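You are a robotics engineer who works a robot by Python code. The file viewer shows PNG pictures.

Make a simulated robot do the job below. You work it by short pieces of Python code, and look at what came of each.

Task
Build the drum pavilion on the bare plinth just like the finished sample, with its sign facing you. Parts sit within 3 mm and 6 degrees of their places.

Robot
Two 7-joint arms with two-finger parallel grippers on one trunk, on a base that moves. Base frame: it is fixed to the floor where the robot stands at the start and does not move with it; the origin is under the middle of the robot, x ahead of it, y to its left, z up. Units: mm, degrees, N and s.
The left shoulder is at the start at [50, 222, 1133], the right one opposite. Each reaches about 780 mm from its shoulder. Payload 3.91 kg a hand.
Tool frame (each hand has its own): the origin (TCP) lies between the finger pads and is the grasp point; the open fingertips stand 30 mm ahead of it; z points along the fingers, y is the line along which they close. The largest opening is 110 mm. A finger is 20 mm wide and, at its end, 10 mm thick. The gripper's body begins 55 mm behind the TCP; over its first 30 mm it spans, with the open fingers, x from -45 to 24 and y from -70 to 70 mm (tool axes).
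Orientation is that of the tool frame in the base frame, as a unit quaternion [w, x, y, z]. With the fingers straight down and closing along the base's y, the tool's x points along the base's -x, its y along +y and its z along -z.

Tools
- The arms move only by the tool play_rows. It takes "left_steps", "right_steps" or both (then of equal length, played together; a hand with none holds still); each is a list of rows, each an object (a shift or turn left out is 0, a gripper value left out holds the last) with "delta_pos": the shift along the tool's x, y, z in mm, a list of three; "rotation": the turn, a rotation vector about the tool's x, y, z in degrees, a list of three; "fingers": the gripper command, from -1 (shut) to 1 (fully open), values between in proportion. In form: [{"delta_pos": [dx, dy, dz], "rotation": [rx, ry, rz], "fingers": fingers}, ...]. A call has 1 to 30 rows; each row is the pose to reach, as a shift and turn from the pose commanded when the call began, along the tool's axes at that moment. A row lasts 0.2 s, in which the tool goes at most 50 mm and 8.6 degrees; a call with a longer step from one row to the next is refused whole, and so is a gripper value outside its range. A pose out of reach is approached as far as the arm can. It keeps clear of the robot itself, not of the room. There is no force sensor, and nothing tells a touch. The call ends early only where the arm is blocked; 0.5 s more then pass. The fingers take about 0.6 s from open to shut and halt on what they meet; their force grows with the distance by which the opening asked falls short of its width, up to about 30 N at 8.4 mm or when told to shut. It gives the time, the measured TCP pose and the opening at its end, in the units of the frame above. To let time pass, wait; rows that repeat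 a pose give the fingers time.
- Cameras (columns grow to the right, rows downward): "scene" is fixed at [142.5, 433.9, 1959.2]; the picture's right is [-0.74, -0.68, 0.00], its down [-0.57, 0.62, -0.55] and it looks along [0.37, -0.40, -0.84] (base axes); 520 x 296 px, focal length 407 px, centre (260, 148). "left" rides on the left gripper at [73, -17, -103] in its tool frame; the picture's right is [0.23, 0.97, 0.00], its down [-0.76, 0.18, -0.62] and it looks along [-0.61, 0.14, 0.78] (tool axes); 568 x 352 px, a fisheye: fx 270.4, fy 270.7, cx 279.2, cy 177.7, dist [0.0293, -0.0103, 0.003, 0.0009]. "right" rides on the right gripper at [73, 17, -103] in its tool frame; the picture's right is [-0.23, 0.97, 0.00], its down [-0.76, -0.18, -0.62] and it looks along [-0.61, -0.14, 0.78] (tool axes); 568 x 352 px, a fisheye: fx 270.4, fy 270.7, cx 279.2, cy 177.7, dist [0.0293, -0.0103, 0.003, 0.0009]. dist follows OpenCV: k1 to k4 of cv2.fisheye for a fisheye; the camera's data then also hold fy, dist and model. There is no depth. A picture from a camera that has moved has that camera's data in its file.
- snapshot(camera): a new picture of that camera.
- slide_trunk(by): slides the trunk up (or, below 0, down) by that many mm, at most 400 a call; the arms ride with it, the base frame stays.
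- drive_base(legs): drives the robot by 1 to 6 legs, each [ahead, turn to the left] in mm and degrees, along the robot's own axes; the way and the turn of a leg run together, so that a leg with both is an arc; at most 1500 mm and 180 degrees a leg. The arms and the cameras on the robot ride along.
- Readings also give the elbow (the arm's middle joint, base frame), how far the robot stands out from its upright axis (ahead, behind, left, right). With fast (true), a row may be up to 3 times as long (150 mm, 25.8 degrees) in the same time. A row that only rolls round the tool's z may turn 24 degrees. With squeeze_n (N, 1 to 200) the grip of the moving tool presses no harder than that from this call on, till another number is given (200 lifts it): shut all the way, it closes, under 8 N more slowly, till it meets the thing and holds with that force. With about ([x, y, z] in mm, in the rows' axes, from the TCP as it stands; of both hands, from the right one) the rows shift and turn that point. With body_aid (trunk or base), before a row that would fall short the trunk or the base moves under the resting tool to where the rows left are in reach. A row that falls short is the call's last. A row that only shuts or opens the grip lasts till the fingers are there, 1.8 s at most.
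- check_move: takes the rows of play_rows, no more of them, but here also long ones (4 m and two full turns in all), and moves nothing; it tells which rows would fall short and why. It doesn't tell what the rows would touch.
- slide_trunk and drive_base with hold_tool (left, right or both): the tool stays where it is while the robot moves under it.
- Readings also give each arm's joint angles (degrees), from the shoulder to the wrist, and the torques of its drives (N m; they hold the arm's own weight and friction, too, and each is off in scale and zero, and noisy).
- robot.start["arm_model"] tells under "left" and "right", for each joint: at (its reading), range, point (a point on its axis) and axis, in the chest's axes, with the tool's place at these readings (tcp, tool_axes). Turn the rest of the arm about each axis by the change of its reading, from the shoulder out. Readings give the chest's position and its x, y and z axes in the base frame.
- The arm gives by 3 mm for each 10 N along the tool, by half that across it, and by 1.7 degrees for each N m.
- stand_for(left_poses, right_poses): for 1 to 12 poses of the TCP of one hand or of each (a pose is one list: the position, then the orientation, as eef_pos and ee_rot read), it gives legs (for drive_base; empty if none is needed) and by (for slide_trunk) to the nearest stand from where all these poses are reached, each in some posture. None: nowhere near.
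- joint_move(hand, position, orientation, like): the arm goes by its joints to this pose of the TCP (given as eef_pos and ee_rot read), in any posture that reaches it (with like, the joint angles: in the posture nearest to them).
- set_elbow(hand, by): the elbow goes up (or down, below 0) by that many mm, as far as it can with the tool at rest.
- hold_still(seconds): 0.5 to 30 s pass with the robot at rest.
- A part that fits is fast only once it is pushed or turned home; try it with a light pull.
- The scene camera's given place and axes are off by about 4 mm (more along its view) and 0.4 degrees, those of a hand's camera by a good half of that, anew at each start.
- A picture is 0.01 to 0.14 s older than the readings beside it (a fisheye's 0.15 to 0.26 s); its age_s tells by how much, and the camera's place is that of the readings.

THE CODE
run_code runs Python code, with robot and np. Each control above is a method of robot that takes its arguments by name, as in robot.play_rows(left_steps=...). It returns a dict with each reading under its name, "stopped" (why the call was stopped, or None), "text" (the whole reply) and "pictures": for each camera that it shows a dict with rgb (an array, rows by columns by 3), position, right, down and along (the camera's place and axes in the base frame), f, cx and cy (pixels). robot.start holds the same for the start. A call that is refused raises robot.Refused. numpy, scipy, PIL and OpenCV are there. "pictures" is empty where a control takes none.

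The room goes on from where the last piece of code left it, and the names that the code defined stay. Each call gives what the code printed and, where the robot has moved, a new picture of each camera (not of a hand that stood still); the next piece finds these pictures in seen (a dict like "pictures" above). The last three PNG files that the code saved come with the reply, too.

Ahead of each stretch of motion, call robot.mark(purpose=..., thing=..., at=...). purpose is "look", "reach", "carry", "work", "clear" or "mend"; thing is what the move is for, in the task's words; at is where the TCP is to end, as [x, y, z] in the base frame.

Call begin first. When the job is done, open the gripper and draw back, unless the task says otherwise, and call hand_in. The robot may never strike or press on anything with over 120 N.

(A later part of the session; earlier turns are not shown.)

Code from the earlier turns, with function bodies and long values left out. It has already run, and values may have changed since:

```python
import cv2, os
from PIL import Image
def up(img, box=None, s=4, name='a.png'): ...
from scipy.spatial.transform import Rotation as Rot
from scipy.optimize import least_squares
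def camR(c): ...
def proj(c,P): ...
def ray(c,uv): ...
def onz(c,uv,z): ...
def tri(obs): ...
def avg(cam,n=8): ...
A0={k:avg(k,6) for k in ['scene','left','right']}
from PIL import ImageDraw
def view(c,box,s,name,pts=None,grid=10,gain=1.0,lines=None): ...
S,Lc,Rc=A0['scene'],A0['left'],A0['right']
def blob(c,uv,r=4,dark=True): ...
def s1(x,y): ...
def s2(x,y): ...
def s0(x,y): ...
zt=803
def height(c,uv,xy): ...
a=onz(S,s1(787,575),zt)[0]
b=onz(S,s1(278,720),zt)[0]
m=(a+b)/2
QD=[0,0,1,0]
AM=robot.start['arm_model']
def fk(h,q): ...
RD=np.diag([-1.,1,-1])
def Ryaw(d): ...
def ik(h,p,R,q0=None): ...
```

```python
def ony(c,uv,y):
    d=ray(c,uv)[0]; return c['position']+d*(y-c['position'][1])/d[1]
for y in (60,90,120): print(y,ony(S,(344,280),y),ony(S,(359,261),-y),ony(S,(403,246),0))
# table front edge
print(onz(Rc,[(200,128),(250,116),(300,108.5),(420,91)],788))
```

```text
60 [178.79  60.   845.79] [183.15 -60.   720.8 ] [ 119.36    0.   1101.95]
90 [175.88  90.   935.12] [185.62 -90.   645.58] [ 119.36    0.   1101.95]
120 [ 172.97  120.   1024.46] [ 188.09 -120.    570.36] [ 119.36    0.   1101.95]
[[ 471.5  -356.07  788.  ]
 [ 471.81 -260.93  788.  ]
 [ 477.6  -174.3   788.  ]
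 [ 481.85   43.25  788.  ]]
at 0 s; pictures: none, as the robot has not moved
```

```python
LOG=[]
robot.mark(purpose='reach',thing='sign',at=[585,-183,1108])
r=robot.drive_base(legs=[[225,0]]); print(r['text'])
A1={k:avg(k,6) for k in ['scene','left','right']}
for k in A1: print(k,A1[k]['position'],A1[k]['along'],A1[k]['right'])
view(A1['right'],(130,0,450,230),4,'r.png',gain=1.2,grid=20)
view(A1['left'],(60,0,380,230),4,'l.png',gain=1.2,grid=20)
```

```text
time_s: 2.0
left_eef_pos: [608.2, 131.7, 1061.7]
left_ee_rot: [0.0, 0.0, 1.0, 0.0]
left_opening: 110.2
left_joint angles: [113.9, 39.9, -95.1, 111.3, -69.2, 93.0, -108.7]
left_joint torques: [12.15, -0.52, 5.49, -1.21, 0.1, -0.12, 0.0]
left_elbow: [497.8, 394.3, 1229.1]
right_eef_pos: [585.2, -184.6, 1109.7]
right_ee_rot: [0.0, 0.001, 1.0, 0.0]
right_opening: 110.0
right_joint angles: [97.8, 46.2, -65.0, 113.8, -71.3, 115.2, -107.0]
right_joint torques: [10.8, -0.04, 4.24, -1.52, -0.02, 0.0, 0.04]
right_elbow: [490.3, -425.6, 1170.9]
trunk travel left (down, up): [-375.0, 107.0]
robot x, y, heading: [225.5, -2.1, -0.1]
stands out: [427.0, 293.0, 458.0, 493.0]
chest position: [226.2, -0.1, 1133.6]
chest axes: [[1.0, -0.0014, -0.0004], [0.0014, 1.0, 0.0], [0.0004, 0.0, 1.0]]
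scene [ 142.5  433.9 1959.2] [ 0.37 -0.4  -0.84] [-0.74 -0.68  0.  ]
left [ 535.3  114.  1165.2] [ 0.61  0.14 -0.78] [-0.23  0.97  0.  ]
right [ 512.7 -166.  1212.3] [ 0.61 -0.14 -0.78] [0.23 0.97 0.  ]
at 2 s; pictures: scene, right, left, r.png, l.png
```

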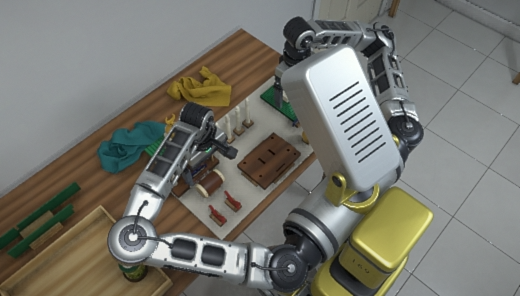

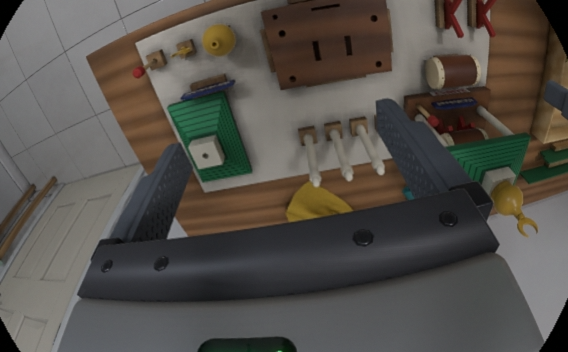

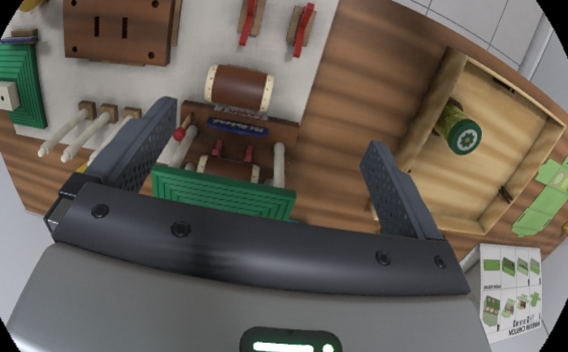

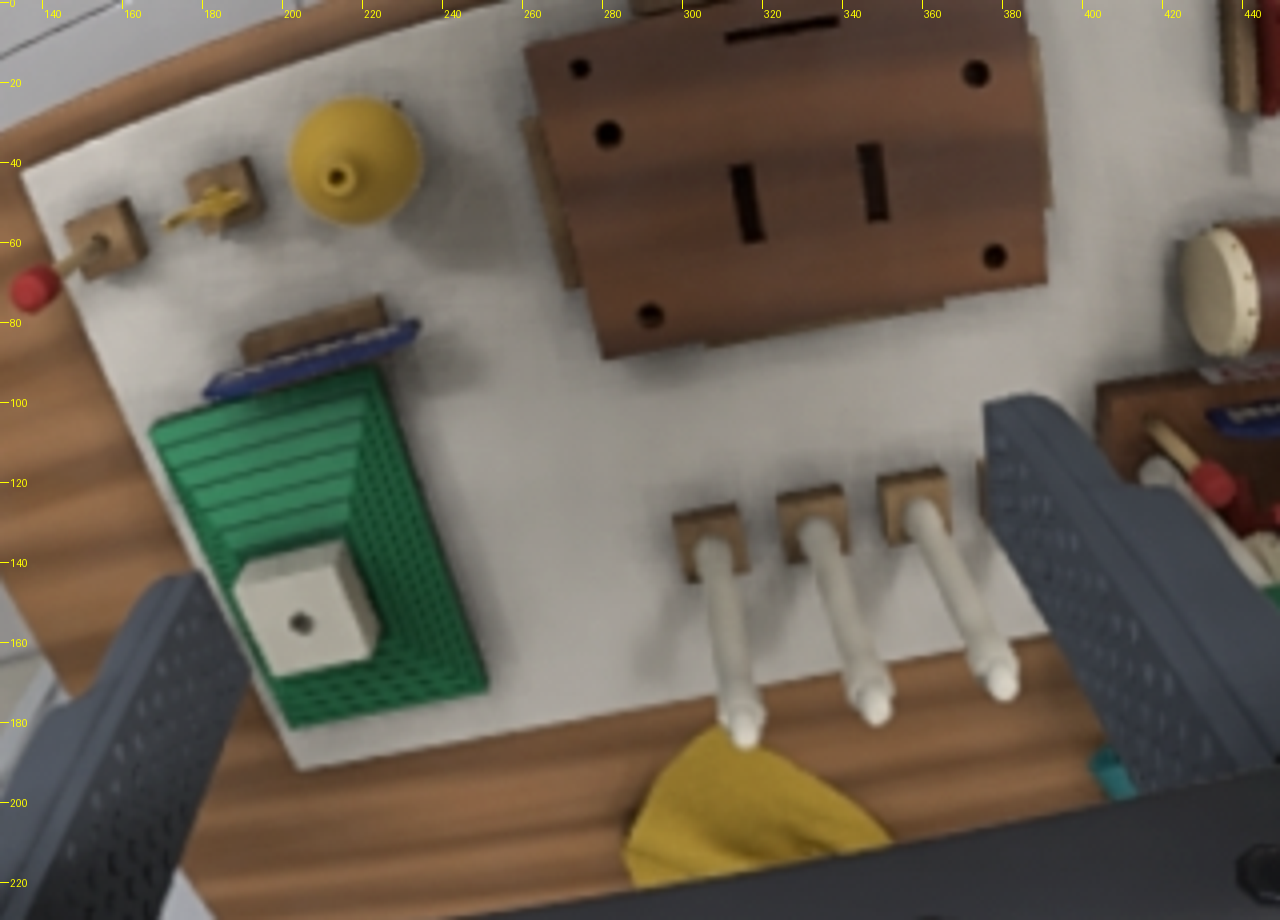

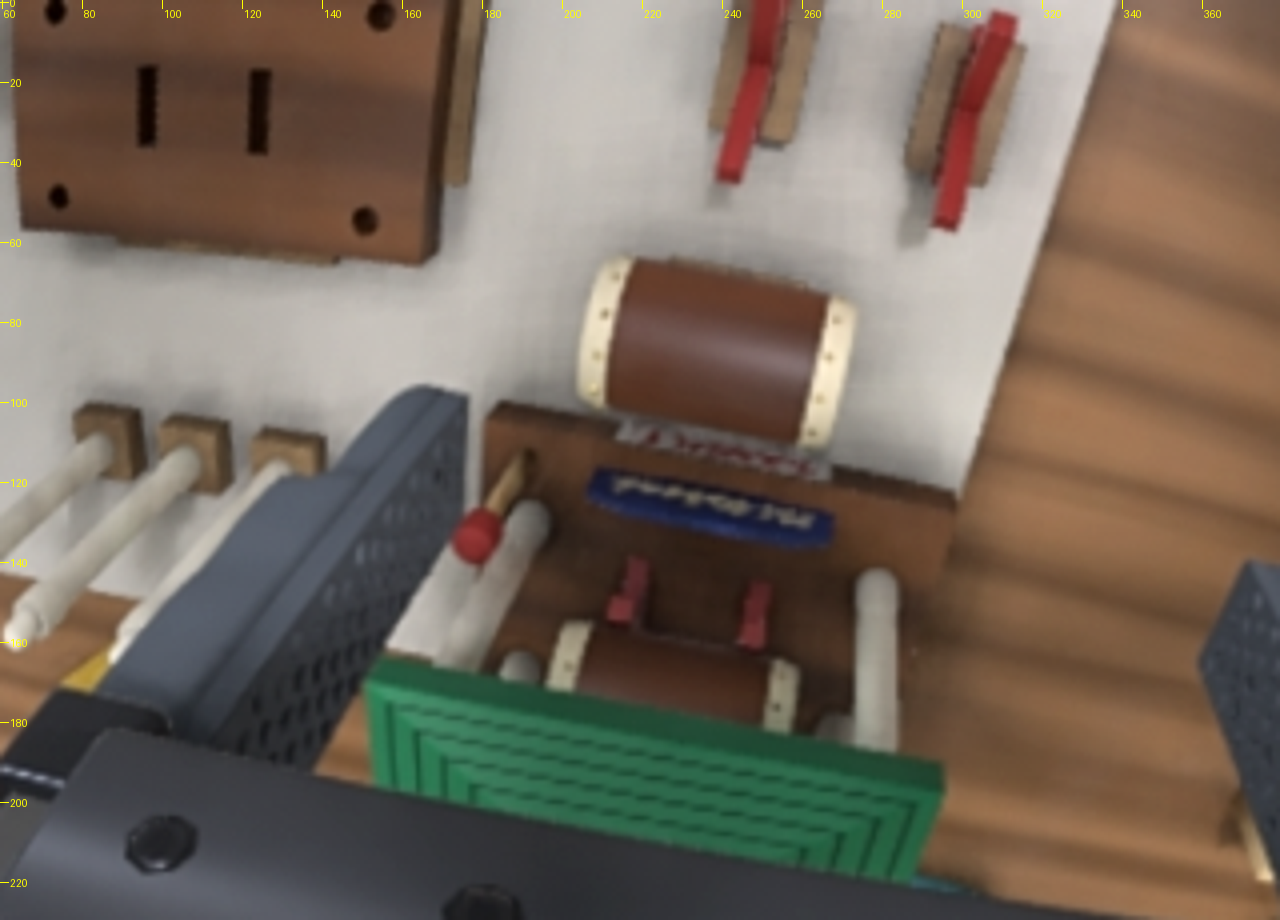

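```python
def Rq(q): return Rot.from_quat([q[1],q[2],q[3],q[0]]).as_matrix()
for h in ['left','right']:
    for rr,A in [(robot.start,A0),(r,A1)]:
        R=Rq(rr[h+'_ee_rot']); p=np.array(rr[h+'_eef_pos']); c=A[h]
        print(h,(R.T@(c['position']-p)).round(2),(camR(c)@R).round(4).tolist())
view(A1['right'],(400,50,560,240),6,'r.png',gain=1.5,grid=20)
view(A1['left'],(150,55,310,215),7,'l.png',gain=1.3,grid=20)
view(A1['right'],(420,0,510,45),12,'r2.png',gain=1.5,grid=20)
```

```text
left [  74.03  -16.35 -102.6 ] [[0.2275, 0.9738, 0.0002], [-0.7613, 0.178, -0.6235], [-0.6071, 0.1417, 0.7819]]
left [  72.9  -17.7 -103.5] [[0.2276, 0.9738, -0.0005], [-0.7615, 0.1776, -0.6233], [-0.6068, 0.1423, 0.782]]
right [  73.53   16.55 -103.7 ] [[-0.2244, 0.9745, -0.0005], [-0.762, -0.1758, -0.6233], [-0.6075, -0.1395, 0.782]]
right [  72.54   18.45 -102.6 ] [[-0.2276, 0.9738, -0.0014], [-0.7612, -0.1788, -0.6233], [-0.6072, -0.1408, 0.782]]
at 2 s; pictures: r.png, l.png, r2.png
```

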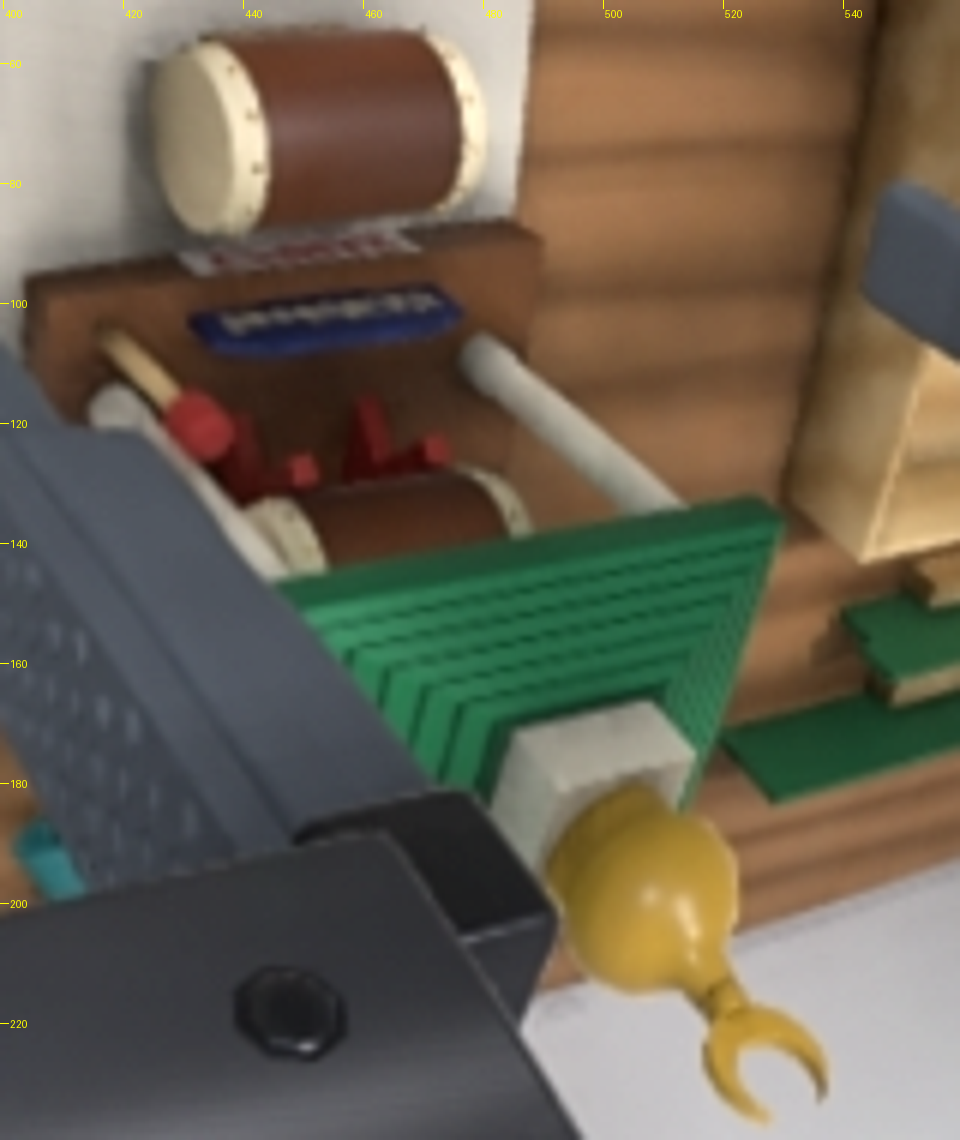

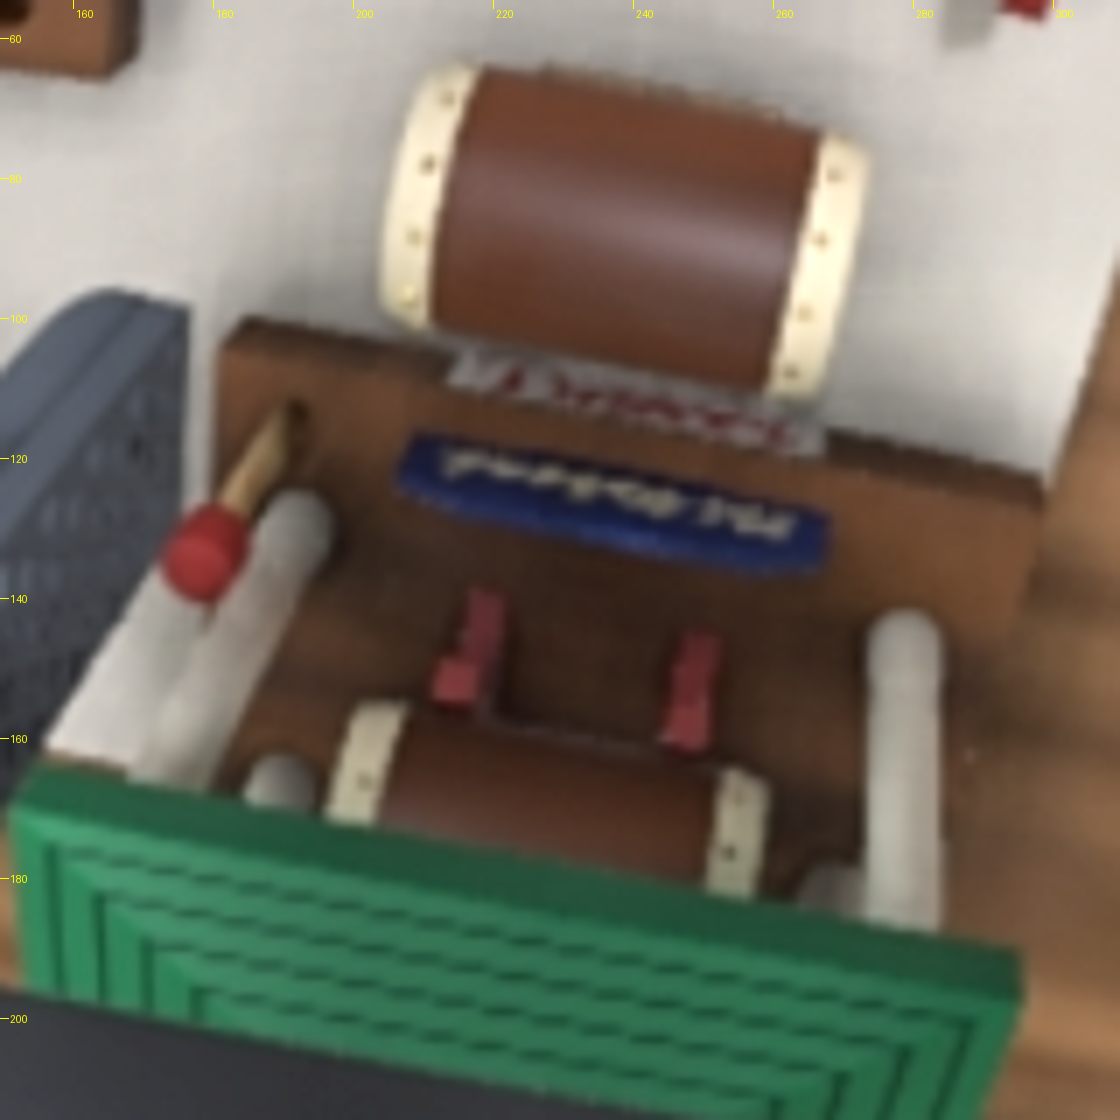

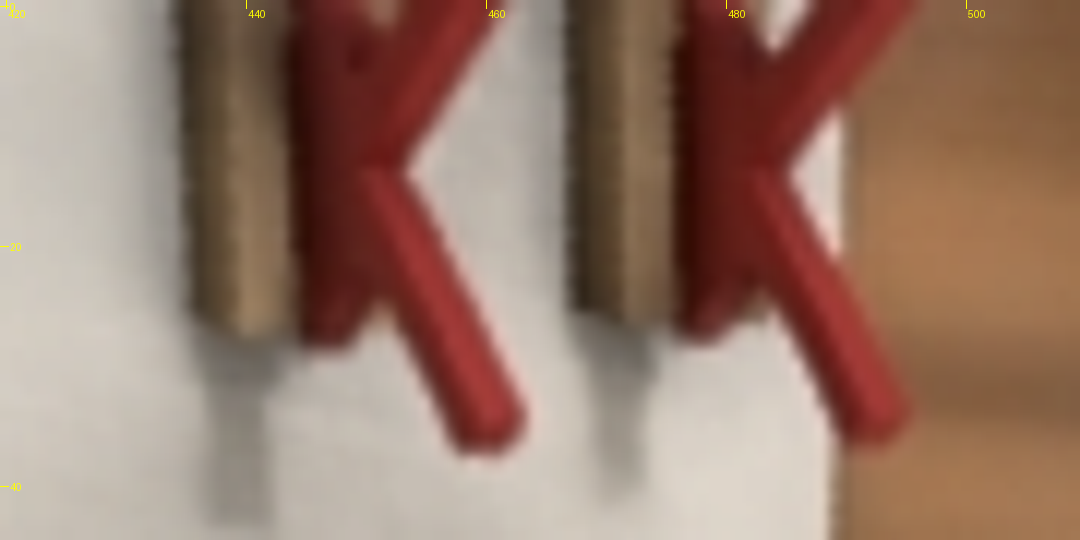

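```python
S1,L1,R1=A1['scene'],A1['left'],A1['right']
def ortho(c,z,xr,yr,s=6,gain=1.0):
    # picture from above: up=+x, left=+y
    xs=np.arange(xr[1],xr[0],-1/s); ys=np.arange(yr[1],yr[0],-1/s)
    X,Y=np.meshgrid(xs,ys,indexing='ij'); uv=proj(c,np.c_[X.ravel(),Y.ravel(),np.full(X.size,z)]).astype(np.float32)
    return np.clip(gain*cv2.remap(c['rgb'],uv[:,0].reshape(X.shape),uv[:,1].reshape(X.shape),cv2.INTER_CUBIC).astype(float),0,255).astype(np.uint8)
ims=[ortho(c,809,(520,680),(-215,-5),3,1.3) for c in (Rc,R1,Lc,L1,S,S1)]
Image.fromarray(np.vstack([np.hstack(ims[0:2]),np.hstack(ims[2:4]),np.hstack(ims[4:6])])).save('o.png')
view(L1,(0,0,180,170),7,'l.png',gain=1.2,grid=10)
view(R1,(355,85,500,215),8,'r.png',gain=1.6,grid=10)
```

```text
at 2 s; pictures: o.png, l.png, r.png
```

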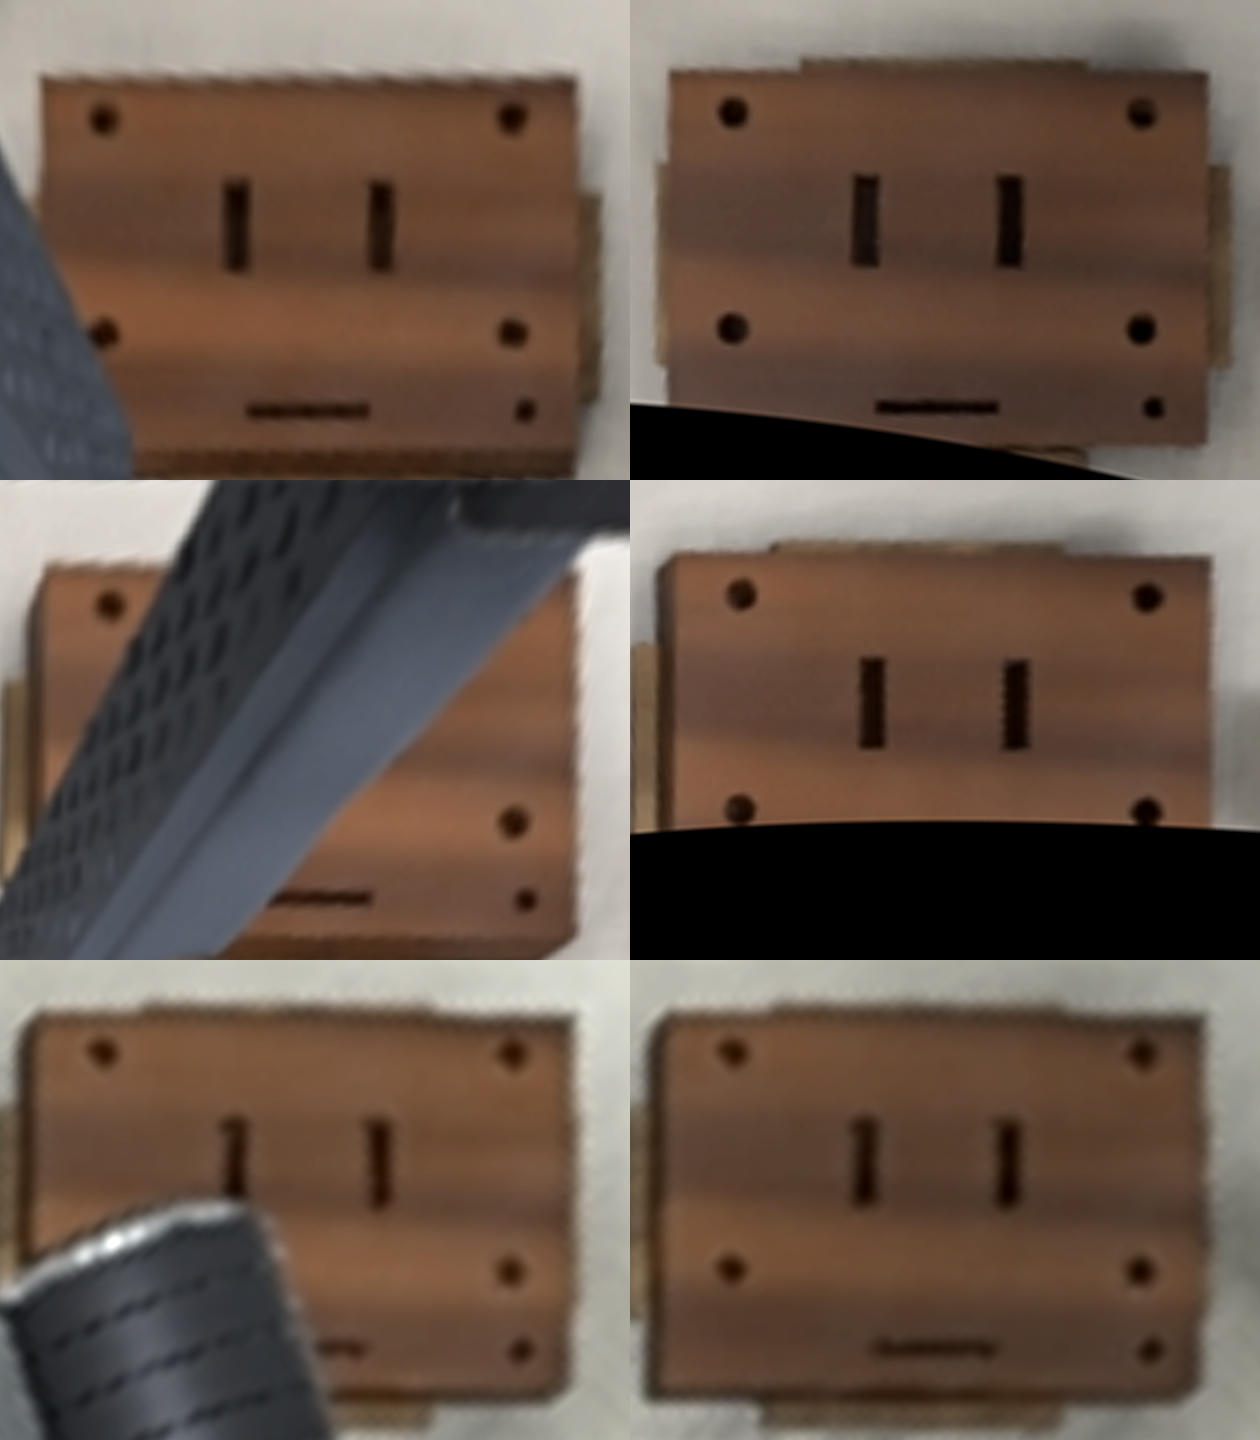

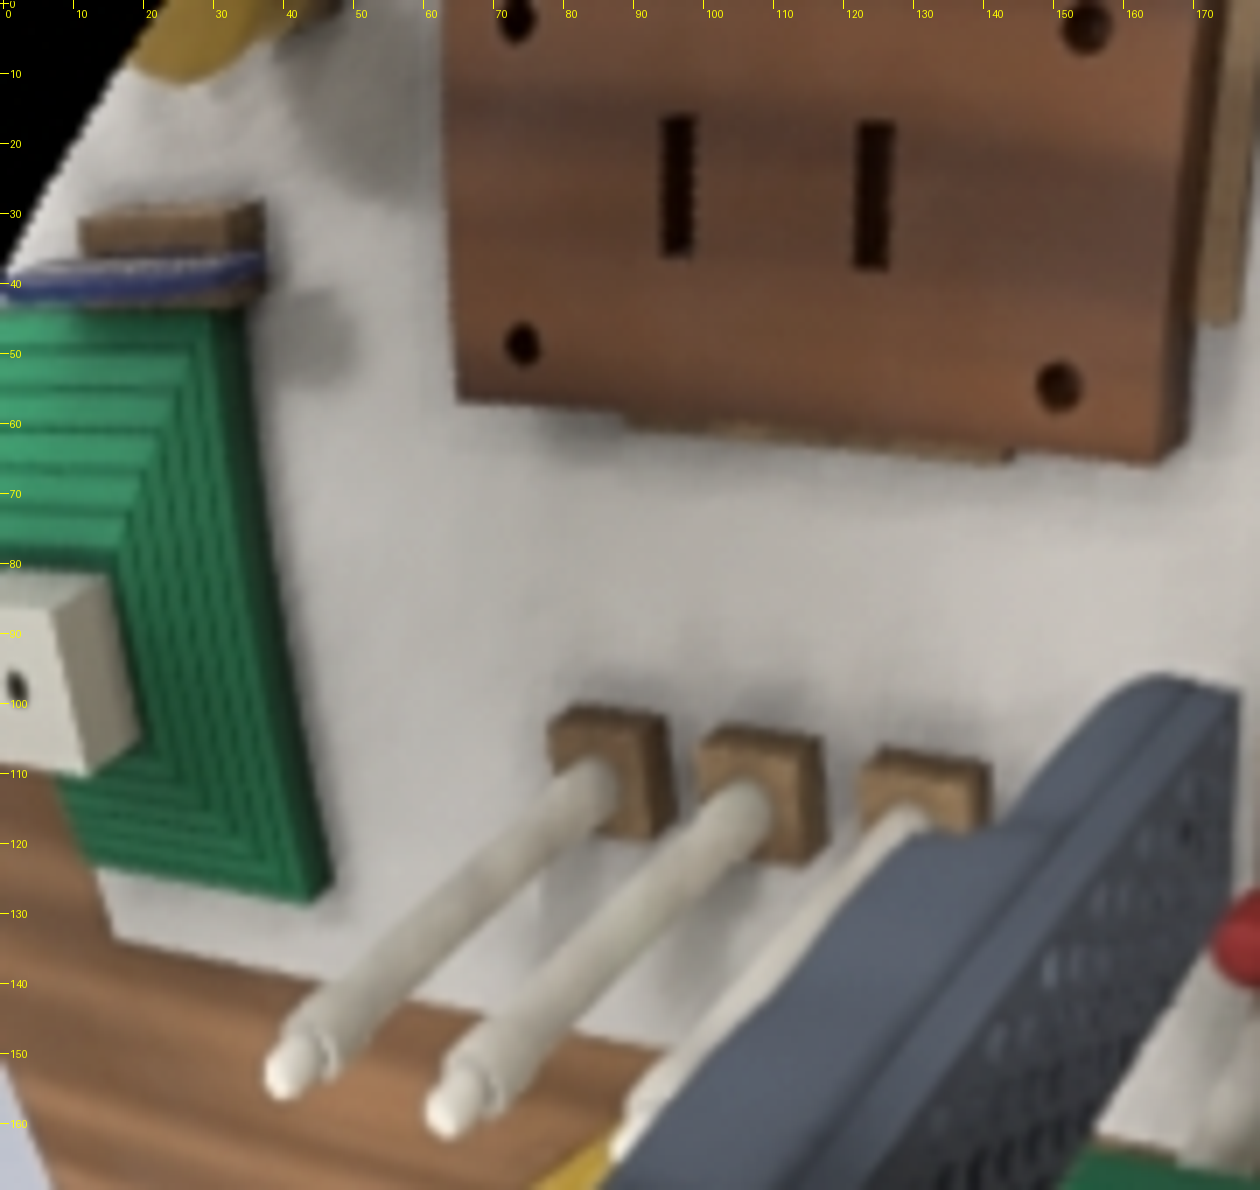

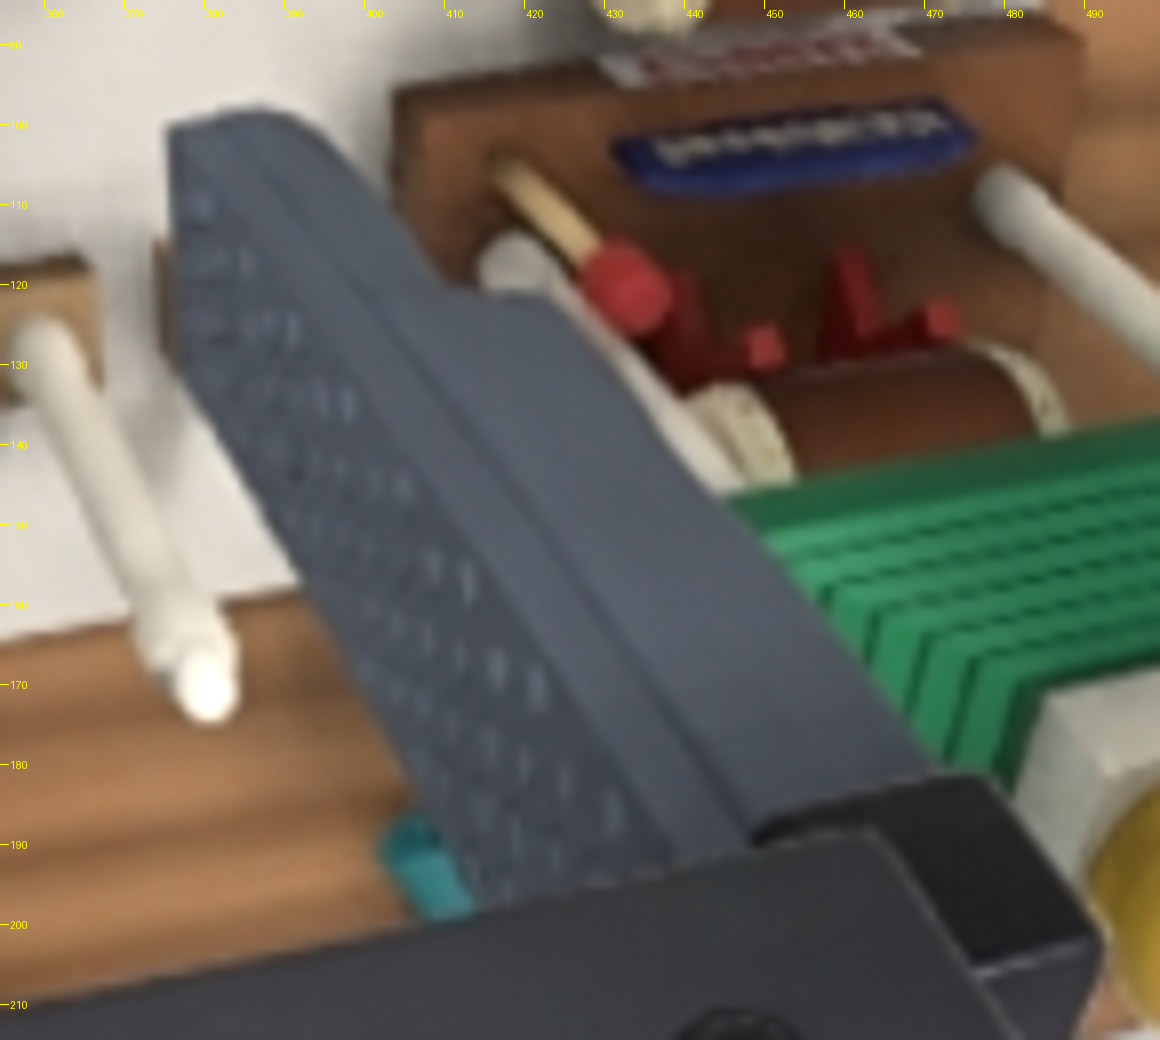

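```python
def orth(M):
    U,_,Vt=np.linalg.svd(np.array(M,float)); return U@Vt
NOM={'left':(np.array([73.2,-17.1,-103.]),orth([[0.2276,0.9738,0],[-0.7614,0.178,-0.6234],[-0.607,0.1419,0.782]])),
     'right':(np.array([73.2,17.1,-103.]),orth([[-0.2276,0.9738,0],[-0.7614,-0.178,-0.6234],[-0.607,-0.1419,0.782]]))}
def mkcam(c,pos,M):
    d=dict(c); d['position']=np.array(pos); d['right'],d['down'],d['along']=M; return d
def toolcam(h,c): return mkcam(c,*NOM[h])
def tile(items,name,cols=2):
    ims=[]
    for it in items:
        view(*it[:3],'_t.png',**(it[3] if len(it)>3 else {})); ims.append(Image.open('_t.png').copy())
    os.remove('_t.png')
    w=max(i.width for i in ims); hh=max(i.height for i in ims); rows=-(-len(ims)//cols)
    o=Image.new('RGB',(w*cols,hh*rows))
    for k,i in enumerate(ims): o.paste(i,((k%cols)*w,(k//cols)*hh))
    o.save(name)
its=[]
for h,c in [('left',L1),('right',R1)]:
    tc=toolcam(h,c)
    for sy in (-1,1):
        L=proj(tc,[[10,sy*55,-10],[10,sy*55,30],[-10,sy*55,30],[-10,sy*55,-10]]); L2=proj(tc,[[10,sy*55,30],[10,sy*65,30]])
        print(h,sy,L[1:3].round(1).tolist())
        u,v=L[1:3].mean(0).astype(int)
        its.append((c,(u-30,v-25,u+30,v+35),10,dict(lines=[L,L2],gain=1.4)))
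tile(its,'f.png')
```

```text
left -1 [[184.3, 100.8], [182.8, 132.2]]
left 1 [[373.8, 140.4], [361.0, 167.0]]
right -1 [[184.6, 140.4], [197.4, 167.0]]
right 1 [[374.1, 100.8], [375.6, 132.2]]
at 2 s; pictures: f.png
```

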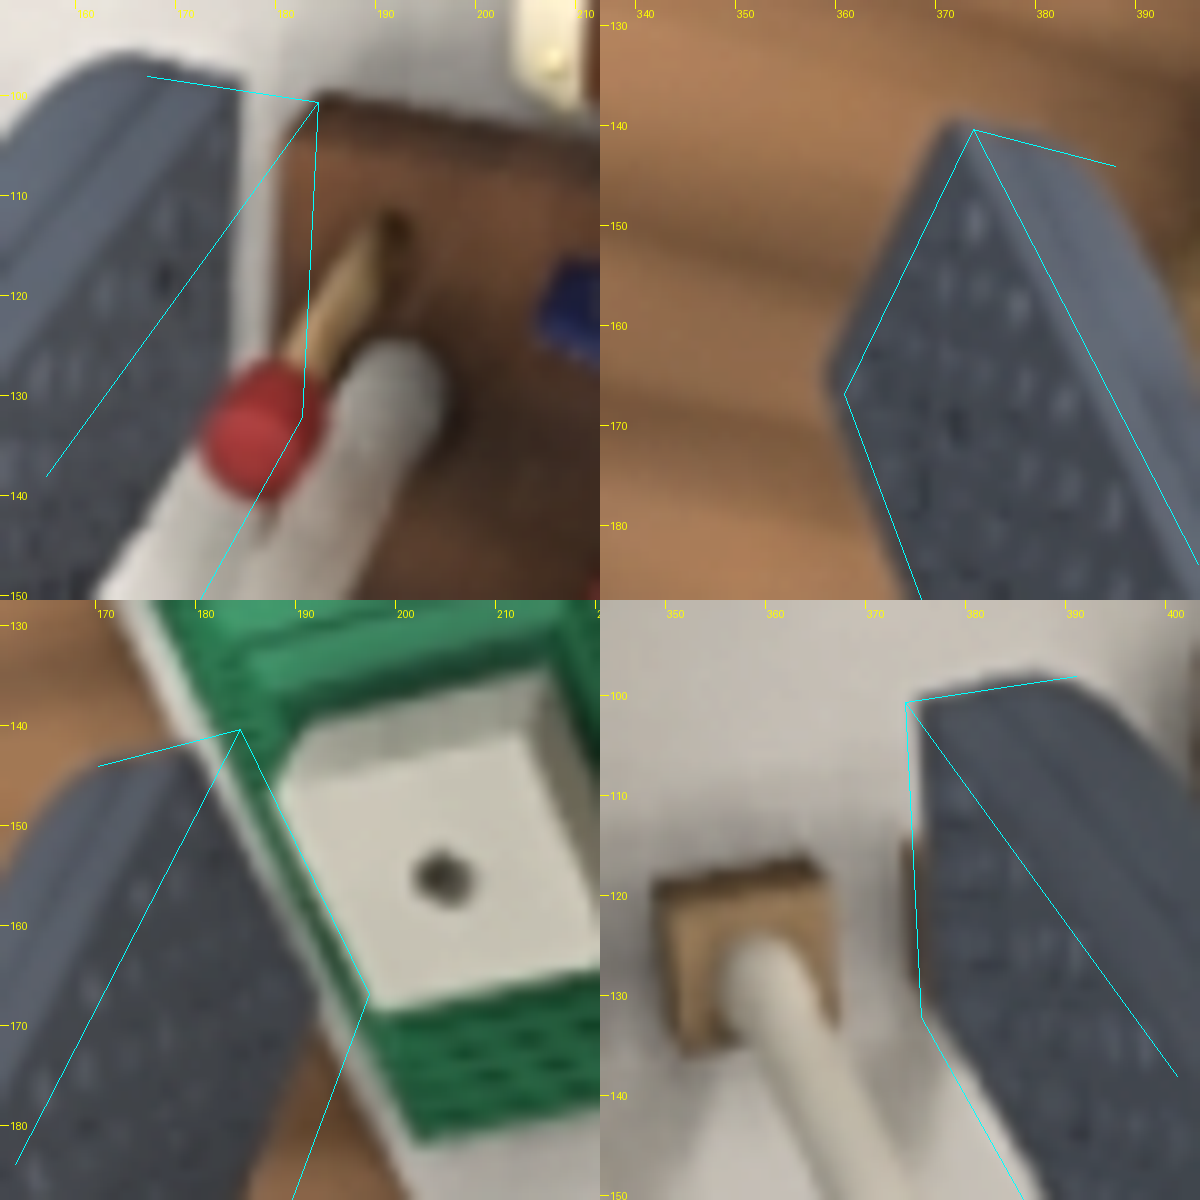

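```python
from scipy.ndimage import map_coordinates, gaussian_filter1d
def samp(c,uv):
    if '_f' not in c: c['_f']=c['rgb'].astype(np.float32)
    uv=np.asarray(uv,np.float32); sh=uv.shape[:-1]; u=uv.reshape(-1,2)
    return np.stack([map_coordinates(c['_f'][:,:,k],[u[:,1],u[:,0]],order=3,mode='nearest') for k in range(3)],-1).reshape(*sh,3)
def circ(r,n=24):
    a=np.arange(n)*2*np.pi/n; N=np.c_[np.cos(a),np.sin(a),0*a]; return N*r,N
def rect(a,b,m=1.5,step=2.5):
    P=[];N=[]
    for s in (-1,1):
        for y in np.linspace(-max(b-m,0.3),max(b-m,0.3),max(3,int(2*b/step))): P.append([s*a,y,0]);N.append([s,0,0])
        for x in np.linspace(-max(a-m,0.3),max(a-m,0.3),max(3,int(2*a/step))): P.append([x,s*b,0]);N.append([0,s,0])
    return np.array(P,float),np.array(N,float)
def fitshape(c,X,shape,rng=2.5,sign=1,its=3,Rz=None):
    # centre of a flat outline (dark inside if sign=1); returns centre, growth, rms
    P,N=shape; X=np.array(X,float); g=0
    if Rz is not None: P=P@Rz.T; N=N@Rz.T
    for it in range(its):
        t=np.linspace(-rng,rng,41); Q=X+P[:,None]+N[:,None]*t[None,:,None]
        uv=proj(c,Q.reshape(-1,3)).reshape(len(P),-1,2); I=samp(c,uv)
        D=np.gradient(I,axis=1); G=D.sum(2)*sign if sign else np.linalg.norm(D,axis=2)
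        G=gaussian_filter1d(G,2,axis=1); m=G.max(1,keepdims=True); W=np.clip(G-0.6*m,0,None); d=(W*t).sum(1)/(W.sum(1)+1e-9)
        ok=(m[:,0]>0.25*np.median(m))&(uv.min((1,2))>1)&(uv[:,:,0].max(1)<c['rgb'].shape[1]-2)
        A=np.c_[N[:,:2],np.ones(len(P))][ok]
        s=least_squares(lambda x:A@x-d[ok],np.zeros(3),loss='soft_l1',f_scale=0.25); X[:2]+=s.x[:2]; g=s.x[2]
    return X,g,np.sqrt(np.mean(s.fun**2))
PL={'FL':((-36,68),circ(5)),'FR':((-36,-68),circ(5)),'BL':((36,68),circ(5)),'BR':((36,-68),circ(5)),'mal':((-62,-72),circ(3.6)),
    'sL':((0,24),rect(15.5,4.3)),'sR':((0,-24),rect(15.5,4.3)),'sg':((-62,0),rect(2.3,20.5))}
FR=[]  # frames
def addframe(h,c,rr=None):
    f=dict(h=h,c=c,obs={},rr=rr); FR.append(f); return f
def measure_plinth(f,cam,ctr,names,rng=2.5,v=True):
    for n in names:
        X,g,e=fitshape(cam,np.array(ctr)+[*PL[n][0],0],PL[n][1],rng=rng if n!='sg' else min(rng,2.2),its=4)
        f['obs'][n]=proj(cam,X)[0]
        if v: print(f['h'],n,(X-[*PL[n][0],0]).round(2),round(g,2),round(e,2))
allp=list(PL)
measure_plinth(addframe('right',Rc,robot.start),Rc,(604.7,-107.8,809),[n for n in allp if n!='FL'],3)
measure_plinth(addframe('right',R1,r),R1,(606.3,-107.5,809),allp)
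measure_plinth(addframe('left',Lc,robot.start),Lc,(602,-109,809),['FR','BL','mal'],3)
measure_plinth(addframe('left',L1,r),L1,(605.5,-109.7,809),['BL','BR','sL','sR','FL'])
measure_plinth(addframe('scene',S1),S1,(612.5,-107.5,809),[n for n in allp if n!='sg'],3.5)
```

```text
right FR [ 604.84 -107.95  809.  ] -0.38 0.3
right BL [ 603.96 -107.61  809.  ] -0.47 0.22
right BR [ 604.59 -107.67  809.  ] -0.36 0.24
right mal [ 605.13 -108.02  809.  ] -0.17 0.21
right sL [ 604.53 -107.68  809.  ] -0.11 0.34
right sR [ 604.43 -107.87  809.  ] -0.25 0.38
right sg [ 604.94 -107.47  809.  ] 0.03 0.18
right FL [ 606.53 -107.15  809.  ] 0.12 0.12
right FR [ 606.13 -107.37  809.  ] -0.17 0.16
right BL [ 606.57 -107.31  809.  ] -0.14 0.15
right BR [ 606.44 -107.48  809.  ] -0.08 0.26
right mal [ 606.11 -107.41  809.  ] -0.22 0.19
right sL [ 606.47 -107.28  809.  ] -0.03 0.32
right sR [ 606.27 -107.57  809.  ] -0.23 0.31
right sg [ 606.25 -107.12  809.  ] -0.23 0.24
left FR [ 601.95 -108.16  809.  ] -0.12 0.19
left BL [ 602.24 -109.75  809.  ] -0.47 0.16
left mal [ 602.05 -108.2   809.  ] -0.3 0.11
left BL [ 605.87 -110.03  809.  ] 0.01 0.13
left BR [ 604.74 -109.31  809.  ] -0.25 0.21
left sL [ 605.69 -109.71  809.  ] -0.23 0.15
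left sR [ 605.25 -109.59  809.  ] -0.28 0.26
left FL [ 606.1  -109.45  809.  ] 0.11 0.08
scene FL [ 613.14 -106.78  809.  ] -0.99 0.38
scene FR [ 612.27 -107.1   809.  ] -0.91 0.14
scene BL [ 613.15 -107.33  809.  ] -0.76 0.47
scene BR [ 612.52 -107.71  809.  ] -0.9 0.23
scene mal [ 611.86 -106.56  809.  ] -0.14 0.22
scene sL [ 612.91 -107.36  809.  ] -0.81 0.4
scene sR [ 612.27 -107.11  809.  ] -0.86 0.48
at 2 s; pictures: none, as the robot has not moved
```

```python
fR0,fR1,fL0,fL1,fS=FR
fR0['obs'].update(dometop=blob(Rc,(259,176.3),2),matFR=(185.2,151.8),matFL=(483.2,97.3),malhead=(196.3,190.3))
fL0['obs'].update(dometop=blob(Lc,(32.4,132.4),2),roofhole=blob(Lc,(32.6,191),3),matFR=(5,89.6),matFL=(295.2,136.4))
fR1['obs'].update(dometop=blob(R1,(213.5,43.5),3),roofhole=blob(R1,(204.7,155.3),5),matFR=(134.2,42.2),matBR=(204.3,191.8),malhead=(137.7,71.4),c4=(315.6,182.2),c3=(348.3,176.4),c2=(380.3,170.6))
fL1['obs'].update(roofhole=(1.8,97.7),matBR=(15.8,133.6),c4=(39.8,153.2),c3=(63.2,158.6))
fS['obs'].update(dometop=(308.4,129.8),roofhole=(286.6,91.5),matFR=(341.8,122.7),matBR=(273.3,75.1),matFL=(221.3,239.8),malhead=(330.5,107.8))
FING={'left':[((1,-1),(176.4,98.2),55),((-1,-1),(175.3,129.5),55),((1,1),(371.2,139.3),55),((-1,1),(358.5,165.3),55)],
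      'right':[((1,-1),(179.3,142.3),55),((-1,-1),(192.4,167.8),55),((1,1),(375.4,100.3),55),((-1,1),(376.6,130.8),55)]}
def apply(c,d):  # d: shift (cam axes), rotvec (deg, cam axes)
    M=camR(c); return mkcam(c,c['position']+M.T@d[:3], Rot.from_rotvec(np.radians(d[3:])).as_matrix().T@M)
def toolpose(h,c):
    t,Mn=NOM[h]; R=camR(c).T@Mn; return c['position']-R@t,R
CAL={}
def plinth_pt(pl,xy,dz=0):
    a=np.radians(pl[3]); return np.array([pl[0]+np.cos(a)*xy[0]-np.sin(a)*xy[1],pl[1]+np.sin(a)*xy[0]+np.cos(a)*xy[1],pl[2]+dz])
PTS={}
def BA(v=True):
    names=sorted({n for f in FR for n in f['obs'] if n not in PL})
    names=[n for n in names if sum(n in f['obs'] for f in FR)>1]
    X0=[PTS[n] if n in PTS else tri([(f['c'],np.array(f['obs'][n])) for f in FR if n in f['obs']])[0] for n in names]
    nf=len(FR); H=['left','right','scene']
    x0=np.r_[np.concatenate([CAL.get(h,np.zeros(6)) for h in H]),CAL.get('pl',[605,-108,809,0]),CAL.get('fg',[10,1.5,30]),np.concatenate([f.get('d',np.zeros(6)) for f in FR]),np.ravel(X0)]
    def res(x,rep=False):
        m={h:x[6*i:6*i+6] for i,h in enumerate(H)}; pl=x[18:22]; fg=x[22:25]; D=x[25:25+6*nf].reshape(-1,6); X=x[25+6*nf:].reshape(-1,3)
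        out=[m['left']/[1.6,1.6,1.6,.2,.2,.2],m['right']/[1.6,1.6,1.6,.2,.2,.2],m['scene']/[3,3,6,.3,.3,.3],(fg-[10,0,30])/[.3,2,.5]]
        for f,d in zip(FR,D):
            cn=apply(f['c'],d); cam=apply(cn,m[f['h']])
            out.append(d/([.01]*6 if f['h']=='scene' else [.45,.45,.45,.05,.05,.05]))
            if f['rr'] is not None:
                p,R=toolpose(f['h'],cn); out.append((p-f['rr'][f['h']+'_eef_pos'])/.5)
            ns=[n for n in f['obs'] if n in PL or n in names]
            if ns:
                P=[plinth_pt(pl,PL[n][0]) if n in PL else X[names.index(n)] for n in ns]
                e=proj(cam,P)-np.array([f['obs'][n] for n in ns]); sg=np.array([(.3 if f['h']=='scene' else .18) if n in PL else (.25 if n[0]=='_' else .5) for n in ns])
                out.append((e/sg[:,None]).ravel())
            if rep:
                f['d']=d.copy(); f['cam']=cam; f['tool']=toolpose(f['h'],cn) if f['h']!='scene' else None
                if v and ns: print(f['h'],d.round(2),{n:tuple(a.round(1).tolist()) for n,a in zip(ns,e) if np.abs(a).max()>.35})
        for h in FING:
            cam=apply(toolcam(h,A1[h]),m[h]); e=proj(cam,[[s[0]*fg[0],s[1]*(w+fg[1]),fg[2]] for s,uv,w in FING[h]])-np.array([uv for s,uv,w in FING[h]])
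            out.append(e.ravel()/.5)
            if rep and v: print('fing',h,e.round(1).tolist())
        if rep:
            CAL.update(m); CAL['pl']=pl; CAL['fg']=fg; PTS.update(dict(zip(names,X)))
        return np.concatenate(out)
    s=least_squares(res,x0,loss='soft_l1',f_scale=2,x_scale='jac'); res(s.x,True)
    C=np.linalg.pinv(s.jac.T@s.jac); sd=np.sqrt(np.diag(C))
    for i,h in enumerate(H): print(h,CAL[h],'sd',sd[6*i:6*i+6])
    print('plinth',CAL['pl'],sd[18:22],'finger',CAL['fg'],'cost',s.cost,len(s.fun))
    if v:
        for n in names: print(n,PTS[n])
BA()
```

```text
right [ 0.18  0.04  0.31 -0.03 -0.01  0.04] {'matFR': (-0.9, -0.1)}
right [-0.88 -0.23 -0.25  0.03 -0.01 -0.03] {'matFR': (0.8, -0.2), 'c4': (0.1, 0.5), 'c3': (0.1, 0.5)}
left [-0.35  0.56  0.08 -0.04 -0.   -0.03] {}
left [ 0.25 -0.33  0.11  0.02  0.    0.01] {'c4': (0.1, -0.5), 'c3': (0.1, -0.5)}
scene [ 0.  0. -0. -0.  0. -0.] {'dometop': (0.8, -0.7), 'malhead': (0.4, 0.1)}
fing left [[0.0, 0.2], [-0.0, -0.4], [0.0, 0.1], [0.1, 0.1]]
fing right [[0.1, -0.3], [0.0, 0.1], [-0.2, -0.2], [0.2, 0.4]]
left [ 2.9   0.7  -0.26 -0.24  0.1  -0.22] sd [0.34 0.48 1.1  0.13 0.1  0.08]
right [ 1.26 -0.73  0.86 -0.19  0.02  0.23] sd [0.37 0.45 1.09 0.12 0.1  0.09]
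scene [ 0.75  0.32 -2.56 -0.13  0.12 -0.2 ] sd [2.73 2.7  3.55 0.12 0.12 0.16]
plinth [ 607.39 -106.63  808.93   -0.23] [0.8  0.49 1.1  0.1 ] finger [ 9.83  1.74 29.96] cost 26.852502554616493 189
c3 [ 754.89 -124.78  927.43]
c4 [ 754.6  -170.62  927.18]
dometop [ 554.8  -261.45  854.53]
malhead [ 553.39 -377.2   862.46]
matBR [ 844.58 -409.28  786.29]
matFL [515.34 193.6  787.29]
matFR [ 513.24 -405.87  786.72]
roofhole [ 722.53 -341.03  845.84]
at 2 s; pictures: none, as the robot has not moved
```

```python
def plane(c,O,U,V,ur,vr,s=6,gain=1.3,lab=True,step=10,lines=None):
    us=np.arange(ur[0],ur[1],np.sign(ur[1]-ur[0])/s); vs=np.arange(vr[0],vr[1],np.sign(vr[1]-vr[0])/s)
    Vv,Uu=np.meshgrid(vs,us,indexing='ij'); P=np.array(O,float)+Uu[...,None]*np.array(U,float)+Vv[...,None]*np.array(V,float)
    uv=proj(c,P.reshape(-1,3)).astype(np.float32).reshape(*Uu.shape,2)
    im=Image.fromarray(np.clip(gain*cv2.remap(c['rgb'],uv[...,0].copy(),uv[...,1].copy(),cv2.INTER_CUBIC).astype(float),0,255).astype(np.uint8)); d=ImageDraw.Draw(im)
    if lab:
        for u in range(int(np.ceil(min(ur)/step))*step,int(max(ur))+1,step):
            x=abs(u-ur[0])*s; d.line([x,0,x,6],fill='yellow'); d.text((x+2,6),str(u),fill='yellow')
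            for v in range(int(np.ceil(min(vr)/step))*step,int(max(vr))+1,step):
                y=abs(v-vr[0])*s; d.ellipse([x-1,y-1,x+1,y+1],fill='cyan')
        for v in range(int(np.ceil(min(vr)/step))*step,int(max(vr))+1,step):
            y=abs(v-vr[0])*s; d.line([0,y,6,y],fill='yellow'); d.text((8,y-5),str(v),fill='yellow')
    if lines is not None:
        for L in lines: d.line([((u-ur[0])*s*np.sign(ur[1]-ur[0]),(v-vr[0])*s*np.sign(vr[1]-vr[0])) for u,v in L],fill='magenta')
    return im
def topv(c,z,xr,yr,s=6,**k): return plane(c,[0,0,z],[0,1,0],[1,0,0],(yr[1],yr[0]),(xr[1],xr[0]),s,**k)
def frontv(c,x,yr,zr,s=6,**k): return plane(c,[x,0,0],[0,1,0],[0,0,1],(yr[1],yr[0]),(zr[1],zr[0]),s,**k)
def sidev(c,y,xr,zr,s=6,**k): return plane(c,[0,y,0],[1,0,0],[0,0,1],xr,(zr[1],zr[0]),s,**k)
def sheet(ims,name,cols=2):
    w=max(i.width for i in ims); hh=max(i.height for i in ims); rows=-(-len(ims)//cols)
    o=Image.new('RGB',(w*cols,hh*rows))
    for k,i in enumerate(ims): o.paste(i,((k%cols)*w,(k//cols)*hh))
    o.save(name)
sheet([topv(f['cam'],801,(525,665),(-400,-235),4) for f in (fR0,fR1,fL0,fS)],'a.png')
sheet([frontv(f['cam'],622,(-360,-250),(780,850),6) for f in (fR0,fR1,fL0,fL1)]+[frontv(f['cam'],731,(40,150),(780,850),6) for f in (fR1,fL1)],'b.png')
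```

```text
at 2 s; pictures: a.png, b.png
```

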